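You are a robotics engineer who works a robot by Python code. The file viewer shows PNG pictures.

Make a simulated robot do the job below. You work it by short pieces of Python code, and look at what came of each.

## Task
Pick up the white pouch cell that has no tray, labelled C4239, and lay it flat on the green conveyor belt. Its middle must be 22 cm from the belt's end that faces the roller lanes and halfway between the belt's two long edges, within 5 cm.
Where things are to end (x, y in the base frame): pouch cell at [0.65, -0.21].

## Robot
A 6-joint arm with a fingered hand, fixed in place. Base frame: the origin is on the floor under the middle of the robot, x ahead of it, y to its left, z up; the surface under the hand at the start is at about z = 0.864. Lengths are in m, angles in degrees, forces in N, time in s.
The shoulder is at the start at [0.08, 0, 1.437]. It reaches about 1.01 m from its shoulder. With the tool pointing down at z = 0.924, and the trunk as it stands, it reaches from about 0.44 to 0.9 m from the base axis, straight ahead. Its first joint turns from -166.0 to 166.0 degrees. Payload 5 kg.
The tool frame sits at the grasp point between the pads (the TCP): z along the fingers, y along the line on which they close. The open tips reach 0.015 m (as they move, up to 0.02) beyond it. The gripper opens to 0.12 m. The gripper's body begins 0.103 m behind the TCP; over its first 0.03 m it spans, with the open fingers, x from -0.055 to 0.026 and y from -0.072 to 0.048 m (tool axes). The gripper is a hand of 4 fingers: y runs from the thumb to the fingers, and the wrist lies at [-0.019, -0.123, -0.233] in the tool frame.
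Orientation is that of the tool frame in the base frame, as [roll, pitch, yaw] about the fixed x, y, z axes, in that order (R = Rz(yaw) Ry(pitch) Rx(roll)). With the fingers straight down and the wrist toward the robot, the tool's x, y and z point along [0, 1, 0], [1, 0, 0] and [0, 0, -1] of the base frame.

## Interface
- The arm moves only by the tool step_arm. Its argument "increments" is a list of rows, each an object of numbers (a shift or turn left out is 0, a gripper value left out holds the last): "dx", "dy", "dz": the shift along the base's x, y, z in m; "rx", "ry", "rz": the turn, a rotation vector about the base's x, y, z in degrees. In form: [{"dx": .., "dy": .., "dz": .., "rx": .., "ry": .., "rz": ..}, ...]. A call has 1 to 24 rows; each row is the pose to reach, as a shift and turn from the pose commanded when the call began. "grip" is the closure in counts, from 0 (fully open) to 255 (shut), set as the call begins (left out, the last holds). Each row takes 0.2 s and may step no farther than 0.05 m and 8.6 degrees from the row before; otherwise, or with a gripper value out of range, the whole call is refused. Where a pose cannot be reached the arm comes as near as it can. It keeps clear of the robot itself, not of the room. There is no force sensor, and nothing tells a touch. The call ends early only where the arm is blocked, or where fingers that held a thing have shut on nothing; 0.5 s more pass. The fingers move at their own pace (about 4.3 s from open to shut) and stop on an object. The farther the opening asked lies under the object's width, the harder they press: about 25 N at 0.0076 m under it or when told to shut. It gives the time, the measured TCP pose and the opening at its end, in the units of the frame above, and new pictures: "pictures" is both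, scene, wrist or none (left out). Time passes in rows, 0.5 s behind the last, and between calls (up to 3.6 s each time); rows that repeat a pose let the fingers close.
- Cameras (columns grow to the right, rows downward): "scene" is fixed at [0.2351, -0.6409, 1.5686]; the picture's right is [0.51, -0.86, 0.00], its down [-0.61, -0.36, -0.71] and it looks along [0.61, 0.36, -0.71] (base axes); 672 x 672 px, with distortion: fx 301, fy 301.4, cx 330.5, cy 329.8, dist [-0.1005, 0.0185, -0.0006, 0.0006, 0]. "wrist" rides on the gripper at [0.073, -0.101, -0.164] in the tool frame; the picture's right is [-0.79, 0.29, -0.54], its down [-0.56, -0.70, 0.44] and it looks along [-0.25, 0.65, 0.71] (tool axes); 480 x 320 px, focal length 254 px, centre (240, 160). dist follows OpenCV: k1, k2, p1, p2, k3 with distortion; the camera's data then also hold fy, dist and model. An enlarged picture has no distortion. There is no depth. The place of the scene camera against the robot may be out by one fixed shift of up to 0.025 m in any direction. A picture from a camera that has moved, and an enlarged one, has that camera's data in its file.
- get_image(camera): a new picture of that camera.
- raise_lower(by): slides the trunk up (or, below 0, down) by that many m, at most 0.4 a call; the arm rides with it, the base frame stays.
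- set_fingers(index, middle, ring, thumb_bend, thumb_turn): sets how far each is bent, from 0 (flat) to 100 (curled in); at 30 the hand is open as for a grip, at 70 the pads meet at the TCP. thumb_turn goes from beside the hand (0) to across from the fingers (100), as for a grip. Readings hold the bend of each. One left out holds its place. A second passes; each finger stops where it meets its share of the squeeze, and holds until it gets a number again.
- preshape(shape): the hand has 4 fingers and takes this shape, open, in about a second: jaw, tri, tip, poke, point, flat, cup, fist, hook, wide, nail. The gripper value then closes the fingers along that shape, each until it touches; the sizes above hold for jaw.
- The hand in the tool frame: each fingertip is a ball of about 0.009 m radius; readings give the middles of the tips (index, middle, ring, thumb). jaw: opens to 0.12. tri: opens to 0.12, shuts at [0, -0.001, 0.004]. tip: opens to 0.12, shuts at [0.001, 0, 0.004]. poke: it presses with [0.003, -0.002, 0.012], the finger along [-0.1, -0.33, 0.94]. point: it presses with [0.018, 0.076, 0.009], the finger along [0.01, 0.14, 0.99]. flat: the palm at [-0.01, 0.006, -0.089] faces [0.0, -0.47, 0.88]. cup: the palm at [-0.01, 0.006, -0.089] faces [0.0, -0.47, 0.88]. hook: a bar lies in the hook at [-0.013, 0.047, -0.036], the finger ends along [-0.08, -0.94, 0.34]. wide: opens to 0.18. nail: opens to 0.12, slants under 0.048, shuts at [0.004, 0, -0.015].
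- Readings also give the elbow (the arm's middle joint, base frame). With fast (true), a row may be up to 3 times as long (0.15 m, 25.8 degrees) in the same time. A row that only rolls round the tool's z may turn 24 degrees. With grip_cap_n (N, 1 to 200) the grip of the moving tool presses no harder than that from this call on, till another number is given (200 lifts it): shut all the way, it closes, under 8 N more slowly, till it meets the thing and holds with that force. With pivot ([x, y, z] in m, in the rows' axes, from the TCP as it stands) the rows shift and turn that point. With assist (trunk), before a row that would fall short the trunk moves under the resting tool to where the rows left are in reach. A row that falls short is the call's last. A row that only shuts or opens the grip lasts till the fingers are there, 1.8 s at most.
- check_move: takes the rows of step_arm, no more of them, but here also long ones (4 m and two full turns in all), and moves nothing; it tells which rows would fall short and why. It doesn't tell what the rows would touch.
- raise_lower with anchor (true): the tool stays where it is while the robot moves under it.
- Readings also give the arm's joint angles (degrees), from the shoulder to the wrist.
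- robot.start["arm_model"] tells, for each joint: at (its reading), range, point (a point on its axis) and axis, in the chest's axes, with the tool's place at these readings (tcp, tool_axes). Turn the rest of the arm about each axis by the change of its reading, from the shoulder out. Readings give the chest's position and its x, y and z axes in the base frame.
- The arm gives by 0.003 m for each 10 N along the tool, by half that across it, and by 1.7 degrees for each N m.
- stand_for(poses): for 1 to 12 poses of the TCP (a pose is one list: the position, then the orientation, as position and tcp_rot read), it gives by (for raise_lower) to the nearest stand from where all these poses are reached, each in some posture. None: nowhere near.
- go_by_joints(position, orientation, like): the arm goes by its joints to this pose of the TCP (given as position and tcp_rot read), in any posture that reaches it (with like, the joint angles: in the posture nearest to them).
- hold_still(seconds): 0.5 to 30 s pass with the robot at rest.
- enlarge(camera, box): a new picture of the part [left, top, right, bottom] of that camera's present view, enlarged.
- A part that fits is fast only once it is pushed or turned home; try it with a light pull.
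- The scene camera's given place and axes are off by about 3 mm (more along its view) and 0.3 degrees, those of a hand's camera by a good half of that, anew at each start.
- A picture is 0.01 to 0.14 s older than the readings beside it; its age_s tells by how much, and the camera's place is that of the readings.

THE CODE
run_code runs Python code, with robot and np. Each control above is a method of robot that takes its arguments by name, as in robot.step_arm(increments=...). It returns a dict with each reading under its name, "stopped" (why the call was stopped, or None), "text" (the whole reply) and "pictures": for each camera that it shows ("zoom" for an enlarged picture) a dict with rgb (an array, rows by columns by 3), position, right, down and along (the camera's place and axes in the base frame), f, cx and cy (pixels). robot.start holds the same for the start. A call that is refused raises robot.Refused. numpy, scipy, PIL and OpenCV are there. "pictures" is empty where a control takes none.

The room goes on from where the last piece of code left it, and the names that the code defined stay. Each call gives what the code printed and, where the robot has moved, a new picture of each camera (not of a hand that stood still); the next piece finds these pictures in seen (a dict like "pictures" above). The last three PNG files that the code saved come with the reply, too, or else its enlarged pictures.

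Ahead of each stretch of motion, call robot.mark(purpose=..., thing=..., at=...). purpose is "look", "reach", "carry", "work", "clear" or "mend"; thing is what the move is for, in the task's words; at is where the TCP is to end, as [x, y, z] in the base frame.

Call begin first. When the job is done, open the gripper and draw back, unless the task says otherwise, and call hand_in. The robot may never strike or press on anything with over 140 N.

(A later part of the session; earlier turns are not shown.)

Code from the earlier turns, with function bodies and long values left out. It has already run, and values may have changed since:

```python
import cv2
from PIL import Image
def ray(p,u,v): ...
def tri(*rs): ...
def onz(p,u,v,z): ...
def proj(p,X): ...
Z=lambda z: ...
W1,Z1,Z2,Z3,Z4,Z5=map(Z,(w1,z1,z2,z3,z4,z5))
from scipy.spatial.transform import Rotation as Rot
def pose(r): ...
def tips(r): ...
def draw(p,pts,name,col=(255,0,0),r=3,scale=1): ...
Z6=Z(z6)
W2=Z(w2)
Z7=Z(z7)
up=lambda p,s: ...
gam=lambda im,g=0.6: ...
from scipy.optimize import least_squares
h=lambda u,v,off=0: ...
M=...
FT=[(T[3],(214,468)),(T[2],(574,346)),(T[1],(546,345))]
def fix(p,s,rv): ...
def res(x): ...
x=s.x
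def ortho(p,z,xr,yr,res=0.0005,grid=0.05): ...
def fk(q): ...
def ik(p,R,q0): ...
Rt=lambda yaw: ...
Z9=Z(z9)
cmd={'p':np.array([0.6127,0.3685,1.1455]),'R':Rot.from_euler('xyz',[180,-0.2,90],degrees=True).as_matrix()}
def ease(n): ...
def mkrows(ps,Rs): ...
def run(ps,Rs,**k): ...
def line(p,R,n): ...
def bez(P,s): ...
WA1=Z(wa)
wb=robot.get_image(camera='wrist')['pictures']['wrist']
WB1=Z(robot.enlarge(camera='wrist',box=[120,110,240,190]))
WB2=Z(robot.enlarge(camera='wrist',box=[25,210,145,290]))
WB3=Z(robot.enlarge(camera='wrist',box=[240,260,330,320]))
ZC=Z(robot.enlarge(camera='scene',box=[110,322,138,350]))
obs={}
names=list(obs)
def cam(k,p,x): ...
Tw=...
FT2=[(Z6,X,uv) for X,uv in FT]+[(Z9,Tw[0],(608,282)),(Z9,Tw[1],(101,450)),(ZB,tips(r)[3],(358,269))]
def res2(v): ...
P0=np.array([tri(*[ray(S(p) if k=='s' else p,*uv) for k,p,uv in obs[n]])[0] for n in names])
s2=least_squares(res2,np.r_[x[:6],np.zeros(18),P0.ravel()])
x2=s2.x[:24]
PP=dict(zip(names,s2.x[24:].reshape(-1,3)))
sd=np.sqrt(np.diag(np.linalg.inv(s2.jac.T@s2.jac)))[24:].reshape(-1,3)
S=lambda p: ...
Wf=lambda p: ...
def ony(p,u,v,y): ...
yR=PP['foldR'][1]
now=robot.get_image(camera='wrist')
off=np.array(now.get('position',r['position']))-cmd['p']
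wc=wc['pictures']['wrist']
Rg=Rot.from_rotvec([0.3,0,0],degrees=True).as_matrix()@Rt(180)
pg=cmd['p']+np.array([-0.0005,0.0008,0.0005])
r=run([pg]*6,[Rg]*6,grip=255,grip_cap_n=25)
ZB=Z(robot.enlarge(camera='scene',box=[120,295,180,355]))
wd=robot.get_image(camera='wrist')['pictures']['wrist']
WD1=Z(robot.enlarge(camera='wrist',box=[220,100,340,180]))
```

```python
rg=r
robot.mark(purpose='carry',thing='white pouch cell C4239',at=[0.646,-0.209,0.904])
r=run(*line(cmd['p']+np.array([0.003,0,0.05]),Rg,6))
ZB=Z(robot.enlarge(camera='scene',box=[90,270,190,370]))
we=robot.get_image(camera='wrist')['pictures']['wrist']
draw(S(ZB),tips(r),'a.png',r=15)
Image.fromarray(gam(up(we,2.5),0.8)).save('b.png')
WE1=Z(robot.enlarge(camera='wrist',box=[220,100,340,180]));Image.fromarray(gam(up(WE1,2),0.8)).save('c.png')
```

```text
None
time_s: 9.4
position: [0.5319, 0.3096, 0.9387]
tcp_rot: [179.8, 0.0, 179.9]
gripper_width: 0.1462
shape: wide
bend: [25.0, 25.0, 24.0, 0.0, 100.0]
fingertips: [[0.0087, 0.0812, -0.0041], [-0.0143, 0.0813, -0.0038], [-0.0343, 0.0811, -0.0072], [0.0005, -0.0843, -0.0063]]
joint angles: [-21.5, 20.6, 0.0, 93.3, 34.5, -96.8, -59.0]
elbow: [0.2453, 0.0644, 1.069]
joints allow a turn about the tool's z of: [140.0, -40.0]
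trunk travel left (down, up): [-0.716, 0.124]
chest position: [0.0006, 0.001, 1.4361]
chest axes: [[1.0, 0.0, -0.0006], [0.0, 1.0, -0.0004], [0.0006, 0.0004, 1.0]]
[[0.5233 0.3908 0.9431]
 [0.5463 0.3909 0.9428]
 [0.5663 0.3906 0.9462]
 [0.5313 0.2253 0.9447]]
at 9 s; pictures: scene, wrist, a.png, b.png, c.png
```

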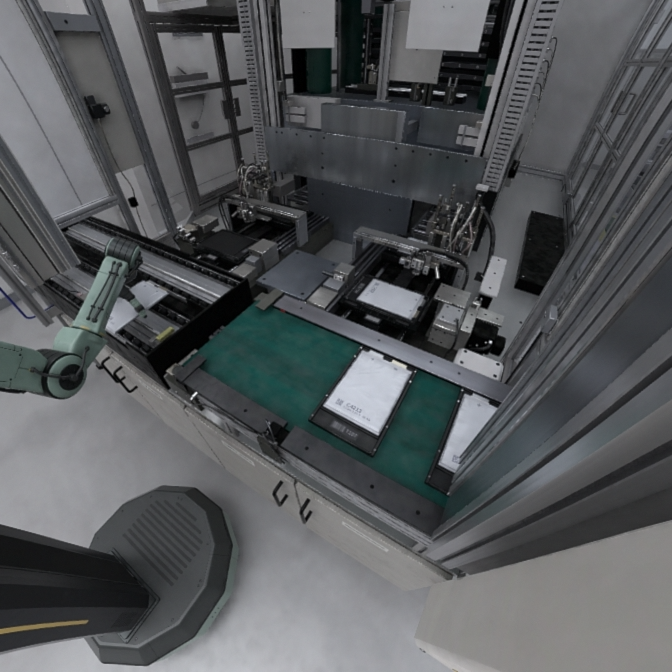

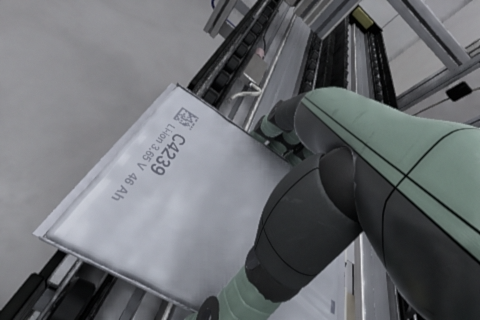

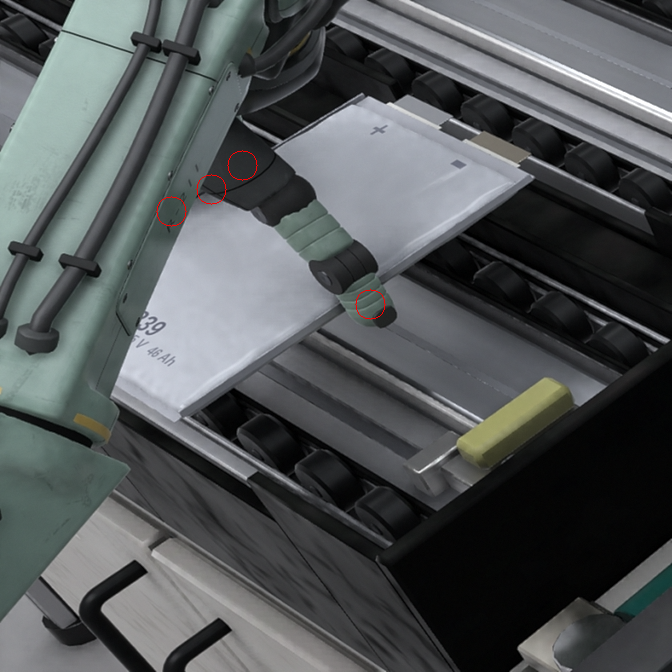

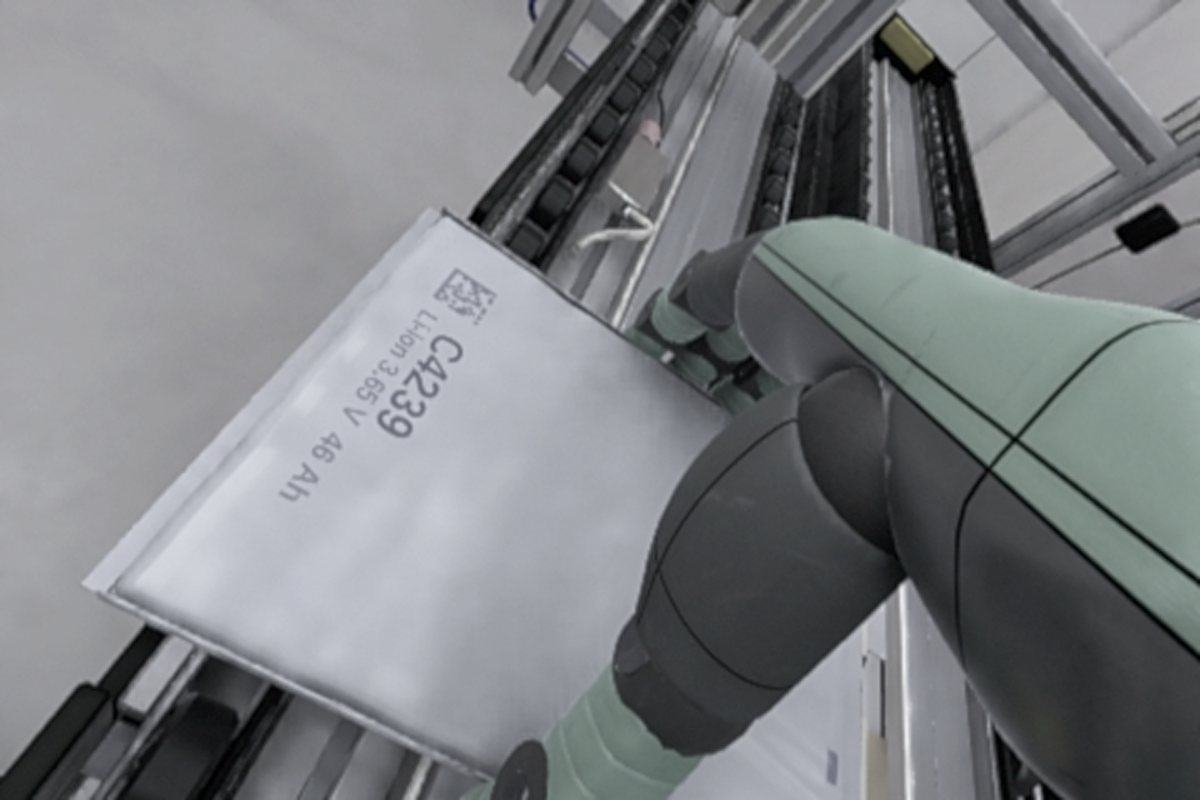

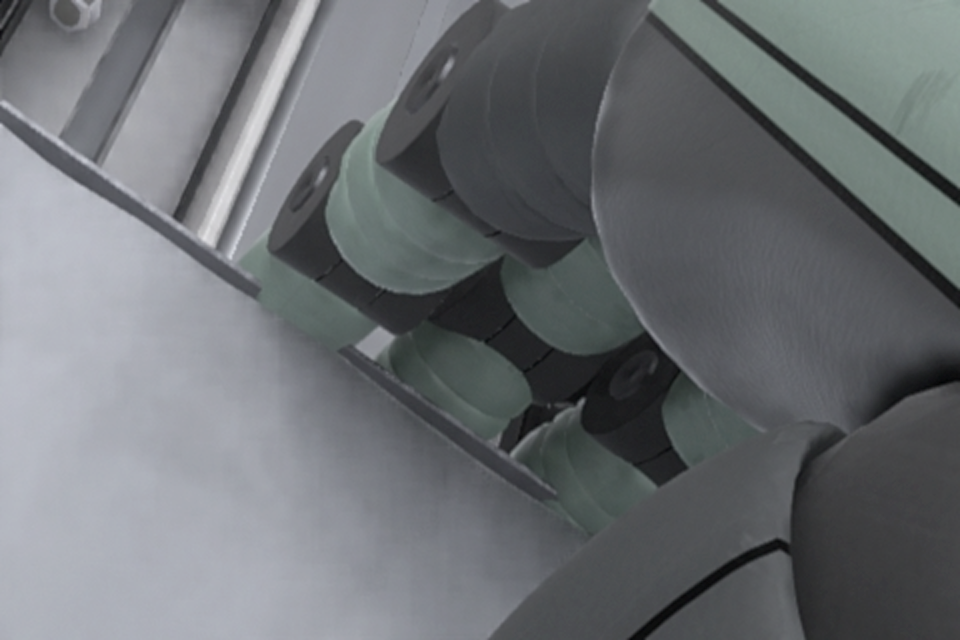

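```python
for z in (0.90,0.92,0.93,0.94): print(z,onz(S(Z1),520,388,z),onz(S(Z1),522,398,z),onz(Wf(W2),*h(40,500),z),onz(Wf(W2),*h(20,635),z),onz(Wf(W2),*h(15,500),z))
def path(P,n):
    ss=np.linspace(0,1,400);C=np.array([bez(P,s) for s in ss]);L=np.r_[0,np.cumsum(np.linalg.norm(np.diff(C,axis=0),axis=1))]
    return [bez(P,np.interp(e*L[-1],L,ss)) for e in ease(n)]
off=np.array(r['position'])-cmd['p'];print(off)
Rp=Rot.from_rotvec([0.3,1.7,0],degrees=True).as_matrix()@Rt(180)
ps=path([cmd['p'],[.55,.29,.995],[.68,.12,.965],[.665,-.16,.975],[.646,-.209,.925]],24)
rv=Rot.from_matrix(Rp@cmd['R'].T).as_rotvec();Rs=[Rot.from_rotvec(rv*s**4).as_matrix()@cmd['R'] for s in ease(24)]
q=np.array(r['joint angles'])
for p,R in zip(ps,Rs):
    q,e=ik(p+np.array([0,0,.003]),R,q);print(np.round(p,3),np.round(q,1))
print(robot.check_move(increments=mkrows(ps,Rs))['text'])
```

```text
0.9 [0.539  0.1178 0.9   ] [0.534  0.1095 0.9   ] [0.6696 0.1033 0.9   ] [0.63   0.1027 0.9   ] [0.6656 0.1132 0.9   ]
0.92 [0.5303 0.095  0.92  ] [0.5254 0.087  0.92  ] [0.6618 0.1196 0.92  ] [0.6242 0.1191 0.92  ] [0.658  0.1291 0.92  ]
0.93 [0.526  0.0837 0.93  ] [0.5212 0.0757 0.93  ] [0.6579 0.1278 0.93  ] [0.6213 0.1272 0.93  ] [0.6542 0.137  0.93  ]
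0.94 [0.5216 0.0723 0.94  ] [0.5169 0.0645 0.94  ] [0.6541 0.1359 0.94  ] [0.6183 0.1354 0.94  ] [0.6504 0.1449 0.94  ]
[-0.0005 -0.0003  0.002 ]
[0.533 0.309 0.939] [-21.4  20.9   0.   93.1  34.6 -97.1 -59. ]
[0.536 0.305 0.946] [-20.8  21.4  -0.   93.5  34.9 -98.  -58.9]
[0.543 0.296 0.953] [-19.7  22.2  -0.   93.7  35.3 -99.4 -59.2]
[0.552 0.283 0.96 ] [ -18.    23.     0.    93.4   35.9 -100.8  -60.1]
[0.563 0.265 0.965] [ -15.7   24.    -0.    92.8   36.6 -102.2  -61.5]
[0.574 0.244 0.968] [ -13.1   24.9    0.    91.8   37.4 -103.6  -63.4]
[0.586 0.219 0.971] [ -10.3   26.     0.    90.6   38.1 -105.   -65.7]
[0.598 0.191 0.972] [  -7.2   27.     0.    89.    38.8 -106.4  -68.3]
[0.609 0.162 0.972] [  -3.9   28.2   -0.    87.1   39.4 -107.6  -71.1]
[0.62  0.13  0.972] [  -0.6   29.5    0.    84.9   39.8 -108.8  -74.2]
[0.629 0.097 0.971] [   2.8   30.8    0.    82.4   40.1 -110.   -77.5]
[0.637 0.063 0.97 ] [   6.1   32.4   -0.    79.5   40.2 -110.9  -80.9]
[0.644 0.028 0.968] [   9.3   34.     0.    76.3   40.  -111.7  -84.4]
[ 0.649 -0.006  0.966] [  12.4   35.7    0.    72.8   39.7 -112.3  -88. ]
[ 0.653 -0.039  0.963] [  15.3   37.6   -0.    69.    39.2 -112.7  -91.6]
[ 0.655 -0.071  0.96 ] [  18.1   39.5   -0.    64.9   38.5 -112.8  -95.2]
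[ 0.656 -0.101  0.957] [  20.6   41.5    0.    60.6   37.6 -112.6  -98.7]
[ 0.656 -0.128  0.953] [  22.8   43.5   -0.    56.1   36.7 -112.1 -102.1]
[ 0.655 -0.152  0.948] [  24.8   45.5   -0.    51.5   35.7 -111.3 -105.3]
[ 0.653 -0.173  0.943] [  26.4   47.3   -0.    47.1   34.7 -110.2 -108.3]
[ 0.651 -0.189  0.937] [  27.7   48.9   -0.    42.9   33.9 -109.  -110.8]
[ 0.649 -0.201  0.932] [  28.6   50.2   -0.    39.5   33.2 -107.8 -112.9]
[ 0.647 -0.207  0.927] [  29.2   51.    -0.    37.1   32.7 -106.8 -114.2]
[ 0.646 -0.209  0.925] [  29.3   51.2    0.    36.3   32.6 -106.5 -114.6]
every row is in reach
fingertips at the last pose, as now bent (base frame): [[0.638, -0.128, 0.931], [0.66, -0.128, 0.93], [0.681, -0.128, 0.933], [0.645, -0.293, 0.932]]
at 9 s; pictures: scene, wrist
```

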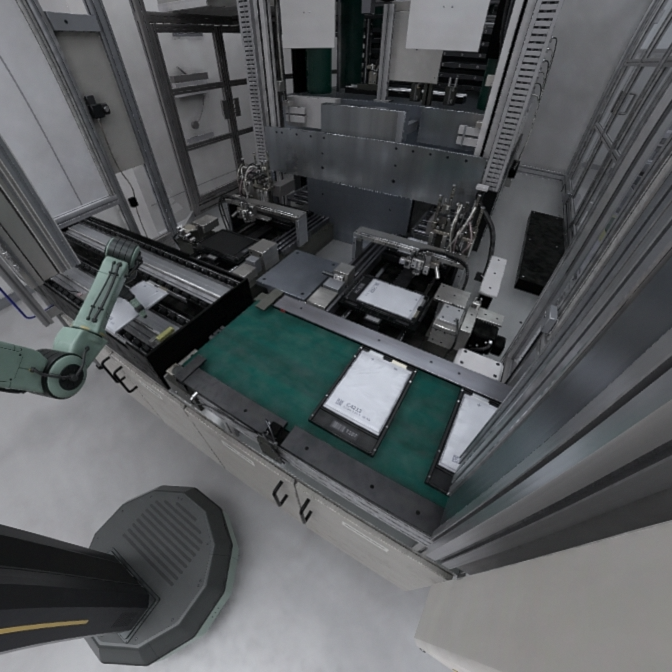

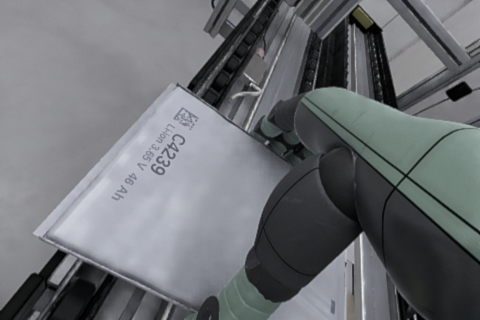

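```python
r=run(ps,Rs)
ZF=Z(robot.enlarge(camera='scene',box=[200,290,360,450]))
wf=robot.get_image(camera='wrist')['pictures']['wrist']
draw(S(ZF),tips(r),'a.png',r=12)
Image.fromarray(gam(up(wf,2.5),0.8)).save('b.png')
```

```text
None
time_s: 15.3
position: [0.6467, -0.2089, 0.9272]
tcp_rot: [179.8, -1.5, -179.9]
gripper_width: 0.1445
shape: wide
bend: [25.0, 25.0, 25.0, 0.0, 100.0]
fingertips: [[0.0087, 0.0812, -0.0041], [-0.0144, 0.0793, -0.0022], [-0.0349, 0.0803, -0.0049], [0.0001, -0.0856, -0.0066]]
joint angles: [29.3, 50.9, 0.0, 37.2, 32.6, -106.8, -114.5]
elbow: [0.374, -0.1653, 1.2083]
joints allow a turn about the tool's z of: [220.0, -10.0]
trunk travel left (down, up): [-0.716, 0.124]
chest position: [0.0022, 0.0001, 1.4357]
chest axes: [[1.0, 0.0, -0.0008], [0.0, 1.0, 0.0004], [0.0008, -0.0004, 1.0]]
[[ 0.638  -0.1277  0.9318]
 [ 0.661  -0.1296  0.9293]
 [ 0.6816 -0.1286  0.9315]
 [ 0.6469 -0.2945  0.9335]]
at 15 s; pictures: scene, wrist, a.png, b.png
```

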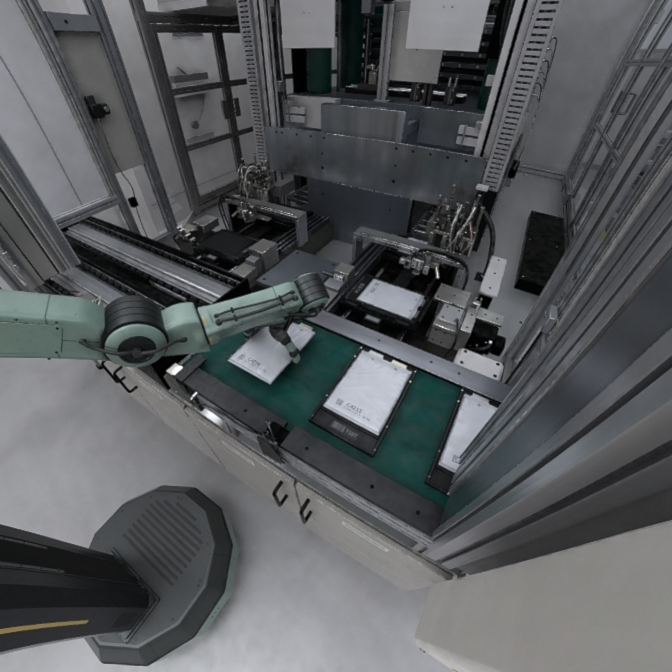

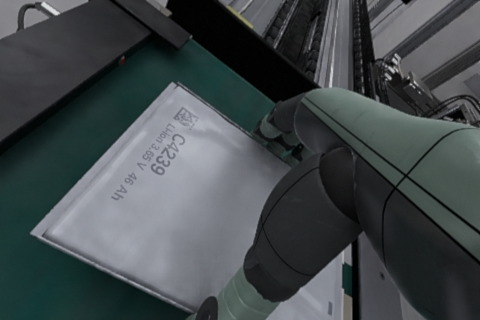

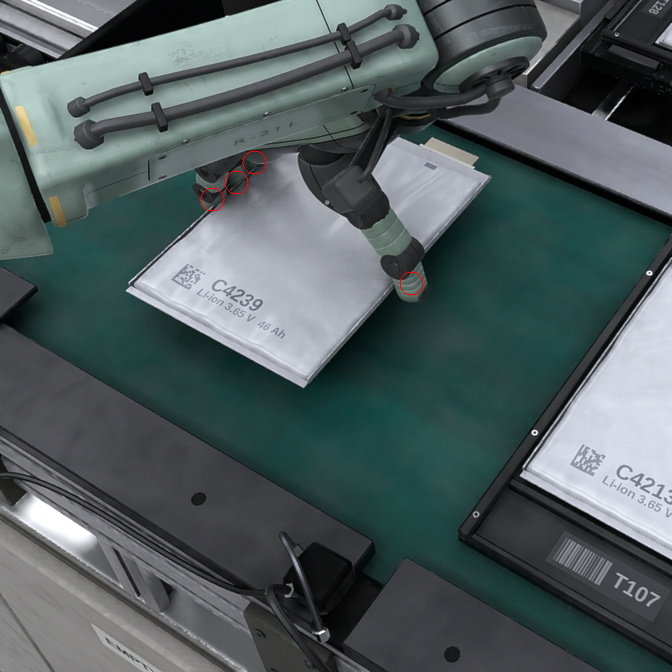

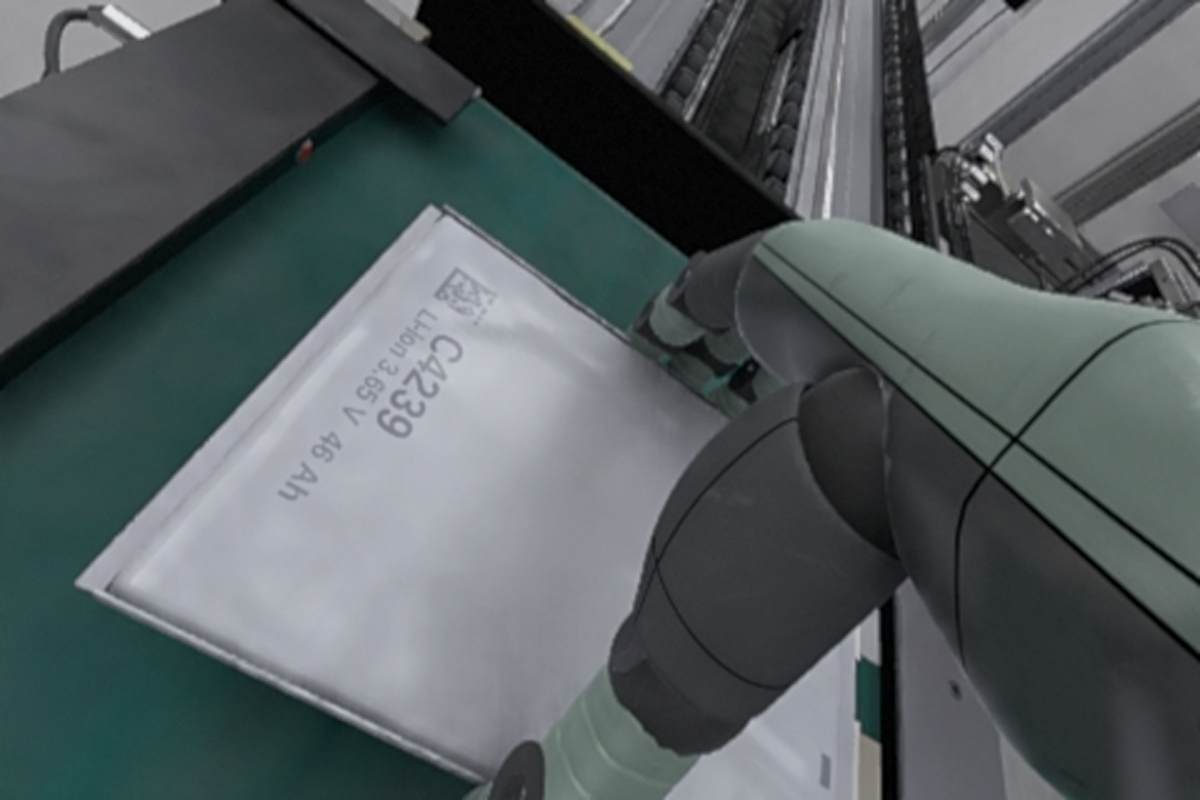

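```python
def onx(p,u,v,X):
    o,d=ray(p,u,v);return o+d*(X-o[0])/d[0]
W2c=cam('w0',W2,x2)
for z in (0.89,0.895,0.9,0.905): print(z,onz(S(Z7),301,293,z),onz(W2c,*h(340,260),z),onz(W2c,*h(366,276),z))
print('guide lower edge',onx(S(Z7),600,441,0.8085),onx(S(Z7),420,364,0.8085),'top',onx(S(Z7),420,345,0.8085))
# plane sweep on the belt's mottled texture
def warp(p,z,xr,yr,res=0.001):
    xs=np.arange(xr[1],xr[0],-res);ys=np.arange(yr[1],yr[0],-res)
    X,Y=np.meshgrid(xs,ys,indexing='ij');P=np.stack([X,Y,np.full_like(X,z)],-1)-p['position']
    a,b,c=P@p['right'],P@p['down'],P@p['along']
    im=cv2.remap(p['rgb'].astype(np.float32),(p['cx']+p['f']*a/c).astype(np.float32),(p['cy']+p['f']*b/c).astype(np.float32),cv2.INTER_LINEAR)
    sm=cv2.GaussianBlur(im,(0,0),1)
    m=cv2.erode(((sm[...,1]-sm[...,0]>10)).astype(np.uint8),np.ones((11,11))).astype(np.float32)
    g=im[...,0]/(im[...,1]+1)
    bl=lambda s:cv2.GaussianBlur(g*m,(0,0),s)/(cv2.GaussianBlur(m,(0,0),s)+1e-6)
    return bl(2)-bl(9),m
for A,B,xr,yr in ((S(Z3),Wf(wf),(.5,.66),(-.32,-.02)),(S(Z3),W2c,(.66,.81),(-.3,-.02))):
    o=[]
    for z in np.arange(.886,.912,.002):
        a,ma=warp(A,z,xr,yr);b,mb=warp(B,z,xr,yr);m=(ma*mb)>0;o.append('%.3f:%.2f'%(z,np.corrcoef(a[m],b[m])[0,1]))
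    print(o)
h25=lambda u,v:((u+.5)/2.5-.5,(v+.5)/2.5-.5)
for n,a,b in (('sealL',h25(431,204),(126,291)),('sealR',h25(75,583),(304,388)),('minus',h25(825,770),(430,165))): print(n,tri(ray(Wf(wf),*a),ray(S(ZF),*b)))
```

```text
0.89 [ 0.826  -0.0092  0.89  ] [ 0.8259 -0.0421  0.89  ] [ 0.8265 -0.0582  0.89  ]
0.895 [ 0.8217 -0.0139  0.895 ] [ 0.8221 -0.0364  0.895 ] [ 0.8227 -0.0523  0.895 ]
0.9 [ 0.8175 -0.0185  0.9   ] [ 0.8184 -0.0307  0.9   ] [ 0.819  -0.0464  0.9   ]
0.905 [ 0.8132 -0.0232  0.905 ] [ 0.8146 -0.025   0.905 ] [ 0.8152 -0.0405  0.905 ]
guide lower edge [ 0.8085 -0.1602  0.9   ] [ 0.8085 -0.081   0.9001] top [ 0.8085 -0.0827  0.9097]
['0.886:0.31', '0.888:0.40', '0.890:0.38', '0.892:0.53', '0.894:0.67', '0.896:0.76', '0.898:0.80', '0.900:0.79', '0.902:0.72', '0.904:0.63', '0.906:0.44', '0.908:0.16', '0.910:0.26', '0.912:0.18']
['0.886:0.25', '0.888:0.28', '0.890:0.33', '0.892:0.41', '0.894:0.56', '0.896:0.76', '0.898:0.88', '0.900:0.73', '0.902:0.53', '0.904:0.32', '0.906:0.19', '0.908:0.12', '0.910:0.06', '0.912:0.05']
sealL (array([ 0.5452, -0.1358,  0.9341]), [0.0013, 0.0013])
sealR (array([ 0.545 , -0.2854,  0.9328]), [0.0004, 0.0004])
minus (array([ 0.7395, -0.2456,  0.9399]), [0.0005, 0.0005])
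at 15 s; pictures: none, as the robot has not moved
```

```python
r=run(*line(cmd['p']+np.array([0,0,-0.0205]),cmd['R'],5))
r=run(*line(cmd['p']+np.array([0,0,-0.0015]),cmd['R'],3),grip_cap_n=3.5)
ZG=Z(robot.enlarge(camera='scene',box=[220,305,330,415]))
wg=robot.get_image(camera='wrist')['pictures']['wrist']
draw(S(ZG),tips(r),'a.png',r=17)
Image.fromarray(gam(up(wg,2.5),0.8)).save('b.png')
```

```text
None
time_s: 16.7
position: [0.6461, -0.2084, 0.9074]
tcp_rot: [179.5, -1.5, -179.9]
gripper_width: 0.1444
shape: wide
bend: [25.0, 25.0, 25.0, 0.0, 100.0]
fingertips: [[0.0087, 0.0812, -0.0041], [-0.0144, 0.0793, -0.0022], [-0.0349, 0.0803, -0.0049], [0.0001, -0.0856, -0.0066]]
joint angles: [29.4, 52.6, 0.0, 30.3, 32.1, -102.6, -117.4]
elbow: [0.3827, -0.1711, 1.2184]
joints allow a turn about the tool's z of: [240.0, 0.0]
trunk travel left (down, up): [-0.716, 0.124]
chest position: [0.0017, 0.0002, 1.4358]
chest axes: [[1.0, 0.0, -0.0004], [0.0, 1.0, 0.0003], [0.0004, -0.0003, 1.0]]
[[ 0.6374 -0.1273  0.9124]
 [ 0.6604 -0.1291  0.9099]
 [ 0.681  -0.1281  0.9121]
 [ 0.6463 -0.2941  0.9133]]
None
time_s: 17.7
position: [0.6452, -0.21, 0.9057]
tcp_rot: [179.2, -1.5, -180.0]
gripper_width: 0.1489
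shape: wide
bend: [25.0, 25.0, 24.0, 0.0, 100.0]
fingertips: [[0.0087, 0.0812, -0.0041], [-0.0146, 0.0812, -0.003], [-0.0357, 0.0798, -0.0055], [0.0007, -0.0857, -0.0068]]
joint angles: [29.5, 52.8, 0.0, 29.5, 32.3, -102.2, -117.7]
elbow: [0.3829, -0.1719, 1.2236]
joints allow a turn about the tool's z of: [240.0, 0.0]
trunk travel left (down, up): [-0.716, 0.124]
chest position: [0.0018, 0.0, 1.4357]
chest axes: [[1.0, -0.0001, -0.0004], [0.0001, 1.0, 0.0004], [0.0004, -0.0004, 1.0]]
[[ 0.6366 -0.1289  0.9112]
 [ 0.6599 -0.1288  0.9094]
 [ 0.6811 -0.1303  0.9114]
 [ 0.6446 -0.2958  0.9113]]
at 18 s; pictures: scene, wrist, a.png, b.png
```

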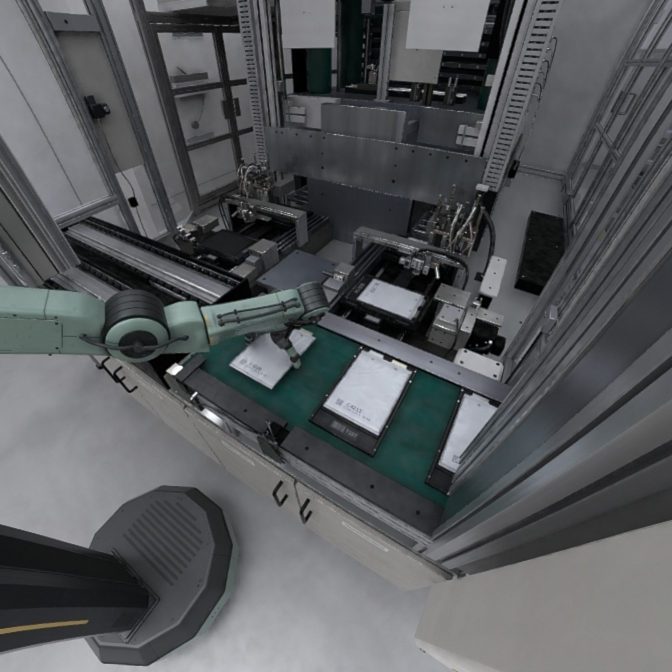

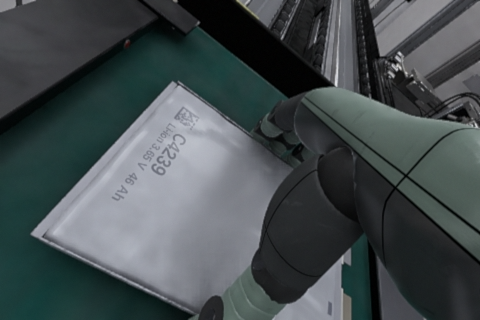

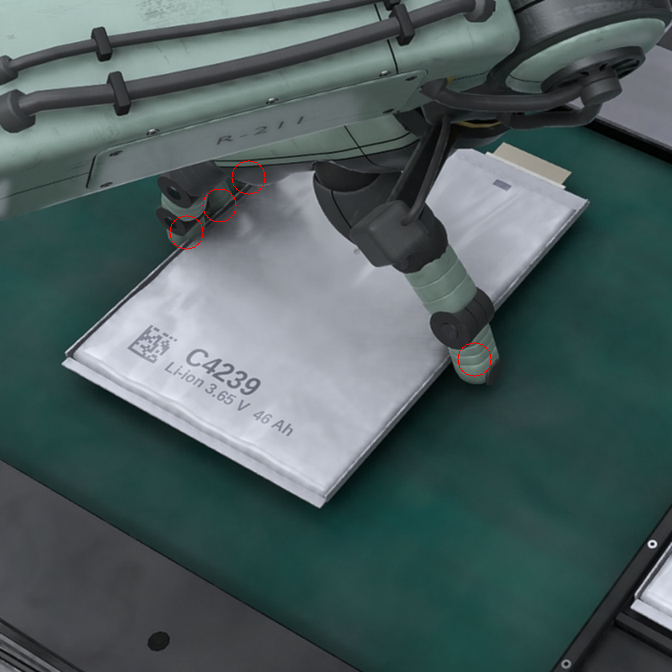

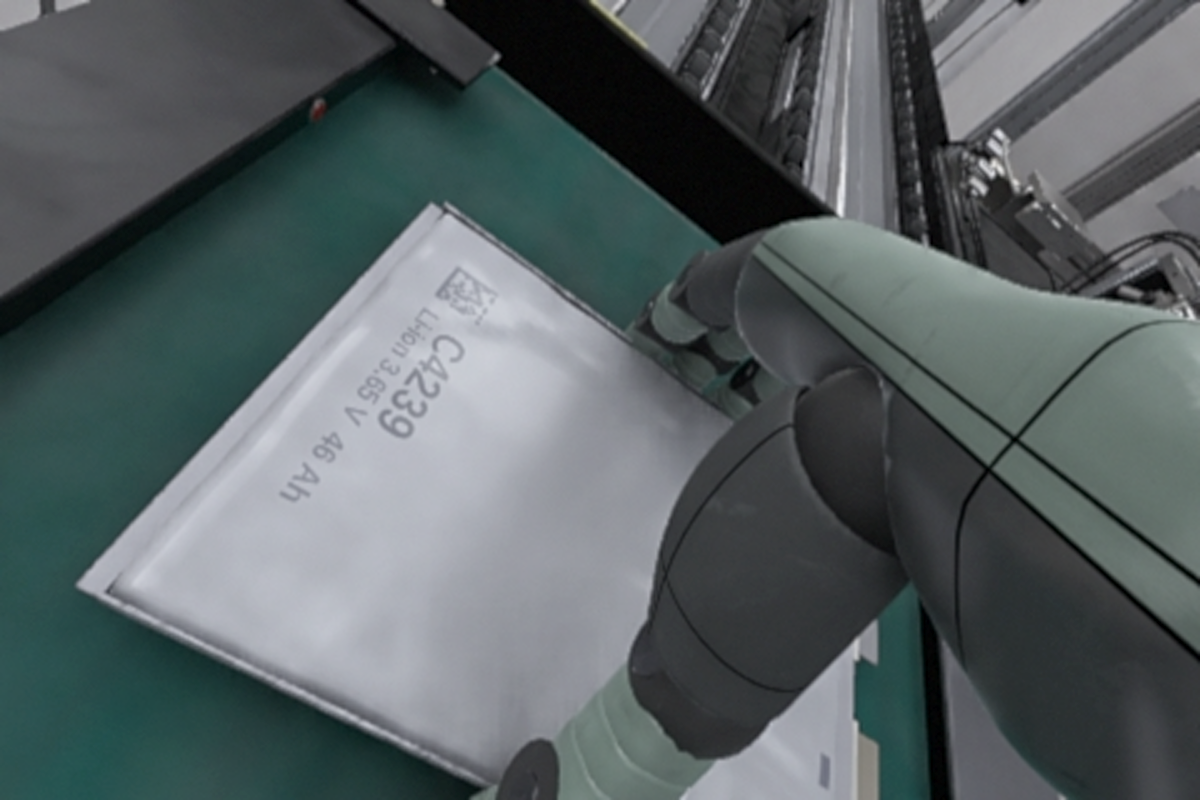

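```python
r=run(*line(cmd['p']+np.array([0,0,-0.002]),cmd['R'],3),grip_cap_n=1.2)
robot.mark(purpose='clear',thing='white pouch cell C4239',at=[0.645,-0.19,1.05])
r=run([cmd['p']],[cmd['R']],grip=0,grip_cap_n=25)
ZG=Z(robot.enlarge(camera='scene',box=[220,305,330,415]))
wg=robot.get_image(camera='wrist')['pictures']['wrist']
draw(S(ZG),tips(r),'a.png',r=17)
Image.fromarray(gam(up(wg,2.5),0.8)).save('b.png')
ps=path([cmd['p'],cmd['p']+[0,0,.09],[.645,-.19,1.05]],10)
Re=Rot.from_rotvec([0,-15,0],degrees=True).as_matrix()@Rt(165)
rv=Rot.from_matrix(Re@cmd['R'].T).as_rotvec();Rs=[Rot.from_rotvec(rv*max(0,(s-.15)/.85)).as_matrix()@cmd['R'] for s in ease(10)]
q=np.array(r['joint angles'])
for p,R in zip(ps,Rs):
    q,e=ik(p+np.array([0,0,.003]),R,q);print(np.round(p,3),np.round(q,1))
print(robot.check_move(increments=mkrows(ps,Rs))['text'])
```

```text
None
time_s: 18.7
position: [0.6454, -0.2084, 0.9079]
tcp_rot: [179.4, -1.5, -179.8]
gripper_width: 0.1481
shape: wide
bend: [26.0, 25.0, 25.0, 0.0, 100.0]
fingertips: [[0.0081, 0.0804, -0.0029], [-0.0139, 0.0796, -0.0021], [-0.0349, 0.0794, -0.0046], [0.0, -0.0857, -0.0075]]
joint angles: [29.4, 53.0, 0.0, 29.3, 32.1, -102.2, -117.8]
elbow: [0.3829, -0.1704, 1.2189]
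joints allow a turn about the tool's z of: [240.0, 0.0]
trunk travel left (down, up): [-0.716, 0.124]
chest position: [-0.0001, 0.0003, 1.4368]
chest axes: [[1.0, 0.0, 0.0003], [0.0, 1.0, 0.0], [-0.0003, 0.0, 1.0]]
[[ 0.6371 -0.1281  0.9119]
 [ 0.6591 -0.1288  0.9105]
 [ 0.6802 -0.1289  0.9124]
 [ 0.6459 -0.2942  0.9145]]
None
time_s: 20.2
position: [0.6461, -0.2087, 0.903]
tcp_rot: [179.7, -1.7, -179.9]
gripper_width: 0.18
shape: wide
bend: [14.0, 15.0, 13.0, 0.0, 100.0]
fingertips: [[0.008, 0.0987, -0.019], [-0.0136, 0.1002, -0.0186], [-0.0361, 0.099, -0.0218], [-0.0003, -0.0991, -0.0185]]
joint angles: [29.3, 53.0, 0.0, 28.6, 31.8, -101.4, -118.0]
elbow: [0.385, -0.172, 1.2235]
joints allow a turn about the tool's z of: [240.0, 0.0]
trunk travel left (down, up): [-0.716, 0.124]
chest position: [0.0004, 0.0001, 1.4367]
chest axes: [[1.0, 0.0001, 0.0], [-0.0001, 1.0, 0.0002], [0.0, -0.0002, 1.0]]
[[ 0.6385 -0.1101  0.9227]
 [ 0.6601 -0.1086  0.9217]
 [ 0.6827 -0.1098  0.9242]
 [ 0.6471 -0.3079  0.921 ]]
[ 0.646 -0.209  0.905] [  29.3   52.7   -0.    29.9   31.9 -102.3 -117.4]
[ 0.646 -0.209  0.917] [  29.3   51.7    0.    33.9   32.3 -104.8 -115.7]
[ 0.646 -0.208  0.934] [  29.7   48.9   -0.    42.5   34.  -108.3 -112.4]
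[ 0.646 -0.207  0.954] [  30.4   45.4   -0.    52.7   36.9 -111.  -108. ]
[ 0.646 -0.205  0.976] [  31.1   42.7    0.    61.5   39.8 -112.5 -103.6]
[ 0.646 -0.202  0.998] [  31.7   40.4   -0.    69.2   42.5 -113.3  -99.4]
[ 0.645 -0.198  1.019] [  32.1   38.7   -0.    75.5   44.7 -113.4  -95.6]
[ 0.645 -0.194  1.035] [  32.4   37.4   -0.    80.4   46.3 -113.2  -92.6]
[ 0.645 -0.191  1.046] [  32.5   36.6    0.    83.5   47.3 -112.9  -90.5]
[ 0.645 -0.19   1.05 ] [  32.5   36.3    0.    84.7   47.7 -112.7  -89.8]
every row is in reach
fingertips at the last pose, as now bent (base frame): [[0.657, -0.093, 1.075], [0.678, -0.098, 1.08], [0.698, -0.104, 1.089], [0.615, -0.287, 1.063]]
at 20 s; pictures: scene, wrist, a.png, b.png
```

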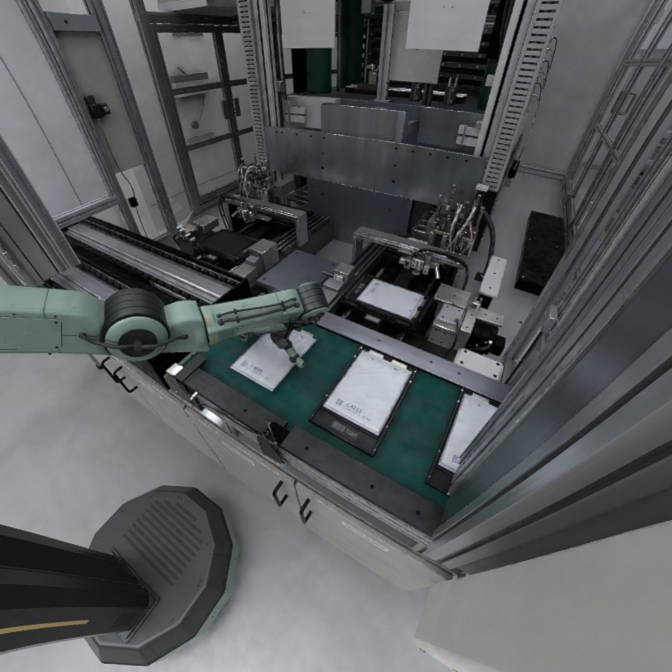

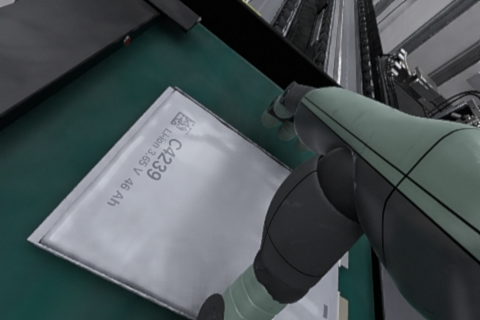

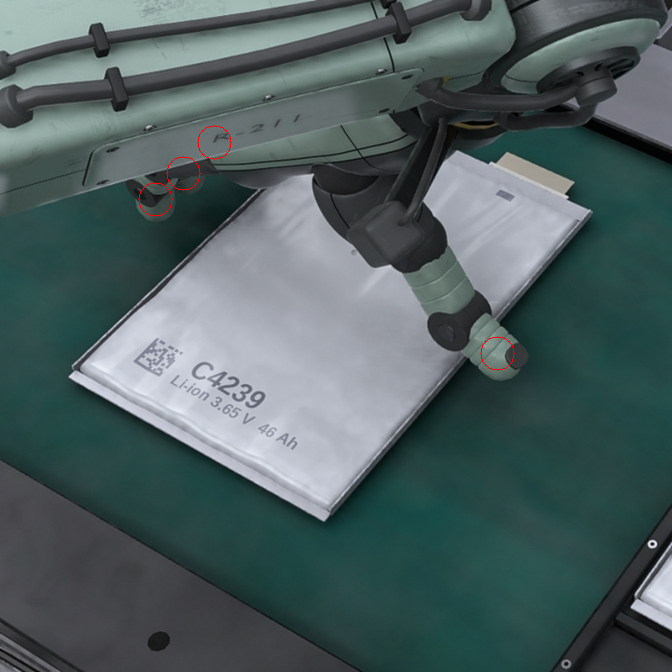

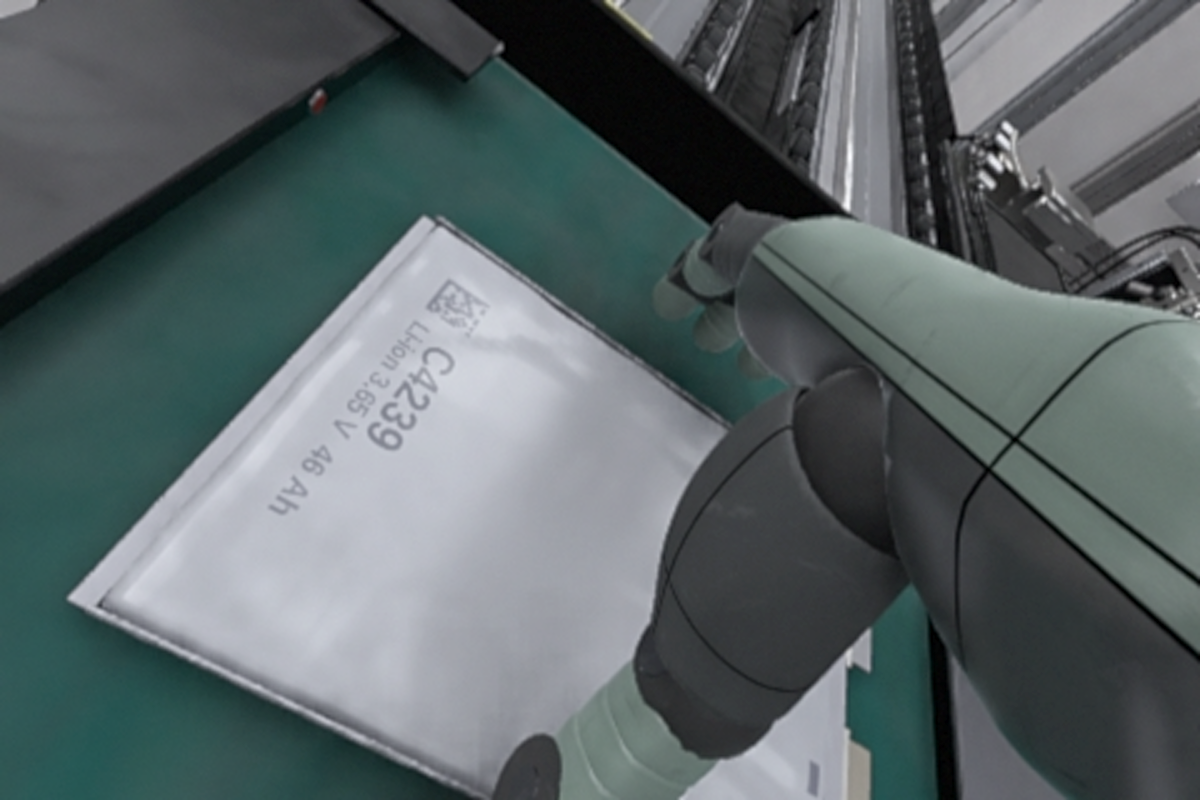

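```python
r=run(ps,Rs)
ZH=Z(robot.enlarge(camera='scene',box=[220,305,330,415]))
ZI=Z(robot.enlarge(camera='scene',box=[160,270,400,510]))
Image.fromarray(ZH['rgb']).save('a.png')
Image.fromarray(ortho(S(ZI),0.905,(0.38,0.92),(-0.55,0.1),res=0.0007)).save('b.png')
c=[onz(S(ZG),*uv,0.905) for uv in ((68,377),(326,521),(592,212))];print(c,(c[0]+c[2])/2)
```

```text
None
time_s: 22.6
position: [0.6458, -0.1902, 1.0524]
tcp_rot: [176.0, 14.8, 164.5]
gripper_width: 0.18
shape: wide
bend: [14.0, 15.0, 13.0, 0.0, 100.0]
fingertips: [[0.008, 0.0987, -0.019], [-0.0136, 0.1002, -0.0186], [-0.0358, 0.0991, -0.0236], [-0.0003, -0.0991, -0.0185]]
joint angles: [32.5, 36.1, 0.0, 85.1, 47.7, -112.7, -89.8]
elbow: [0.3087, -0.1468, 1.13]
joints allow a turn about the tool's z of: [180.0, 0.0]
trunk travel left (down, up): [-0.716, 0.124]
chest position: [-0.0002, 0.0002, 1.4368]
chest axes: [[1.0, 0.0, -0.0002], [0.0, 1.0, 0.0001], [0.0002, -0.0001, 1.0]]
[[ 0.6579 -0.0928  1.0753]
 [ 0.6785 -0.0969  1.0806]
 [ 0.6976 -0.1037  1.091 ]
 [ 0.6165 -0.286   1.0636]]
[array([ 0.544 , -0.1381,  0.905 ]), array([ 0.5437, -0.2889,  0.905 ]), array([ 0.7549, -0.2892,  0.905 ])] [ 0.6494 -0.2137  0.905 ]
at 23 s; pictures: scene, wrist, a.png, b.png
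```

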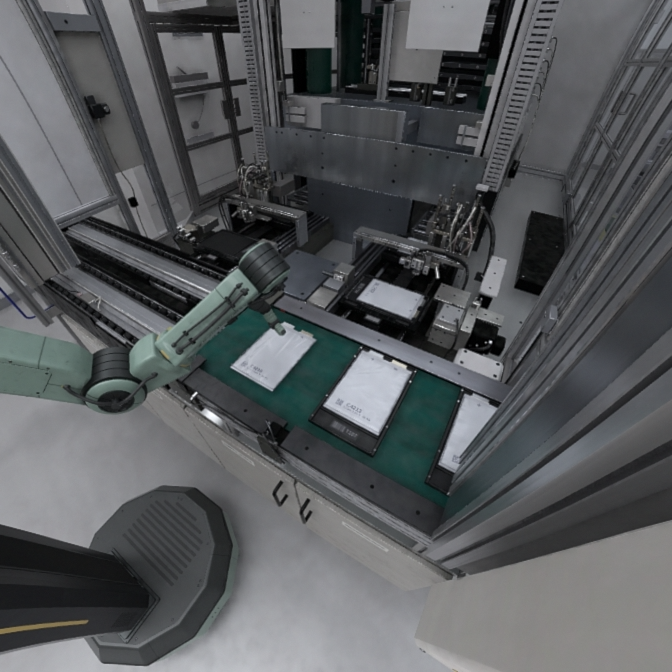

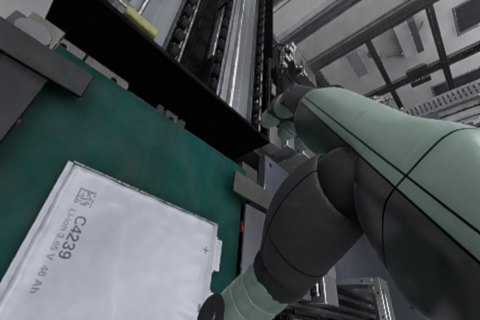

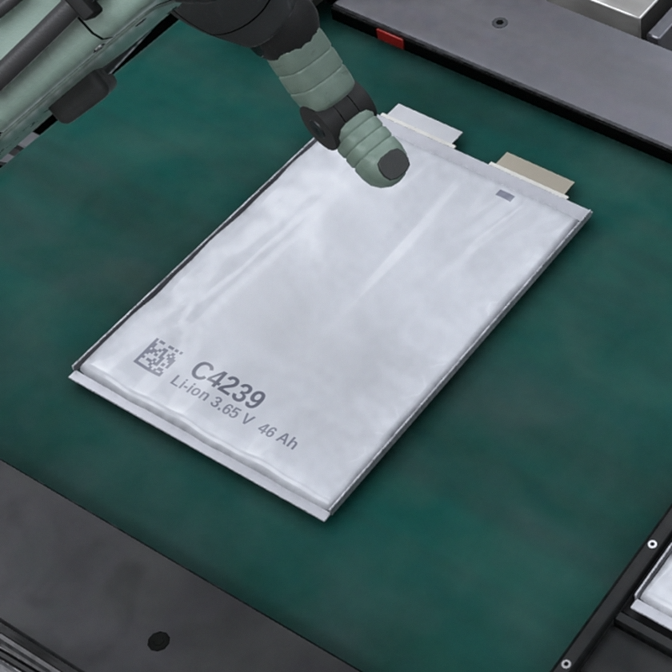

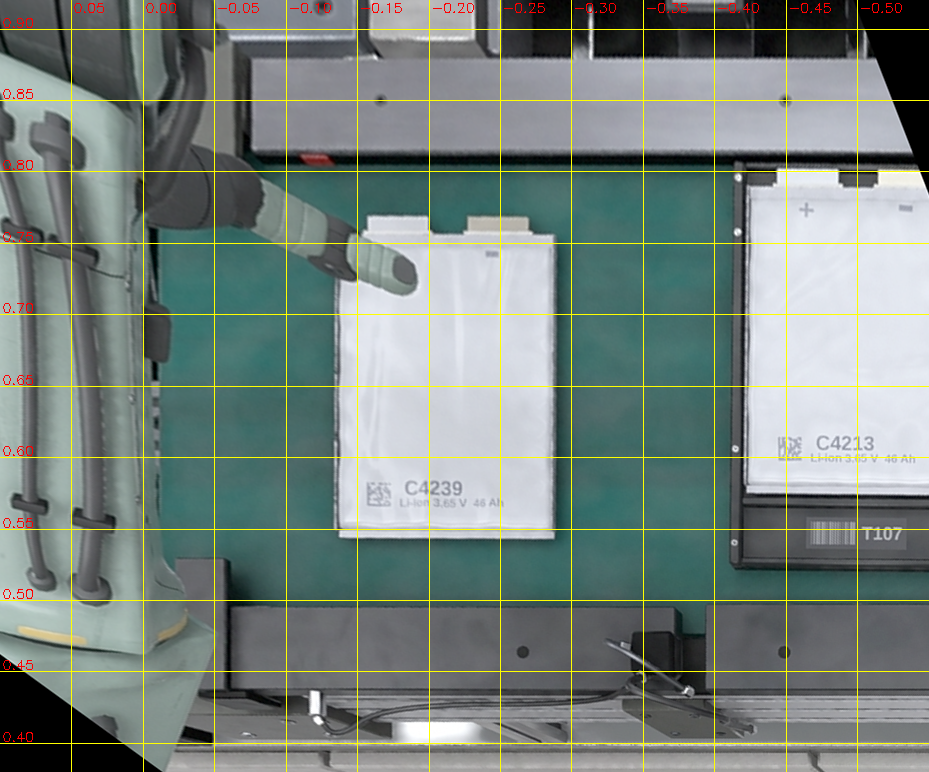

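Request:
hand_in()

```text
Handed in.
```

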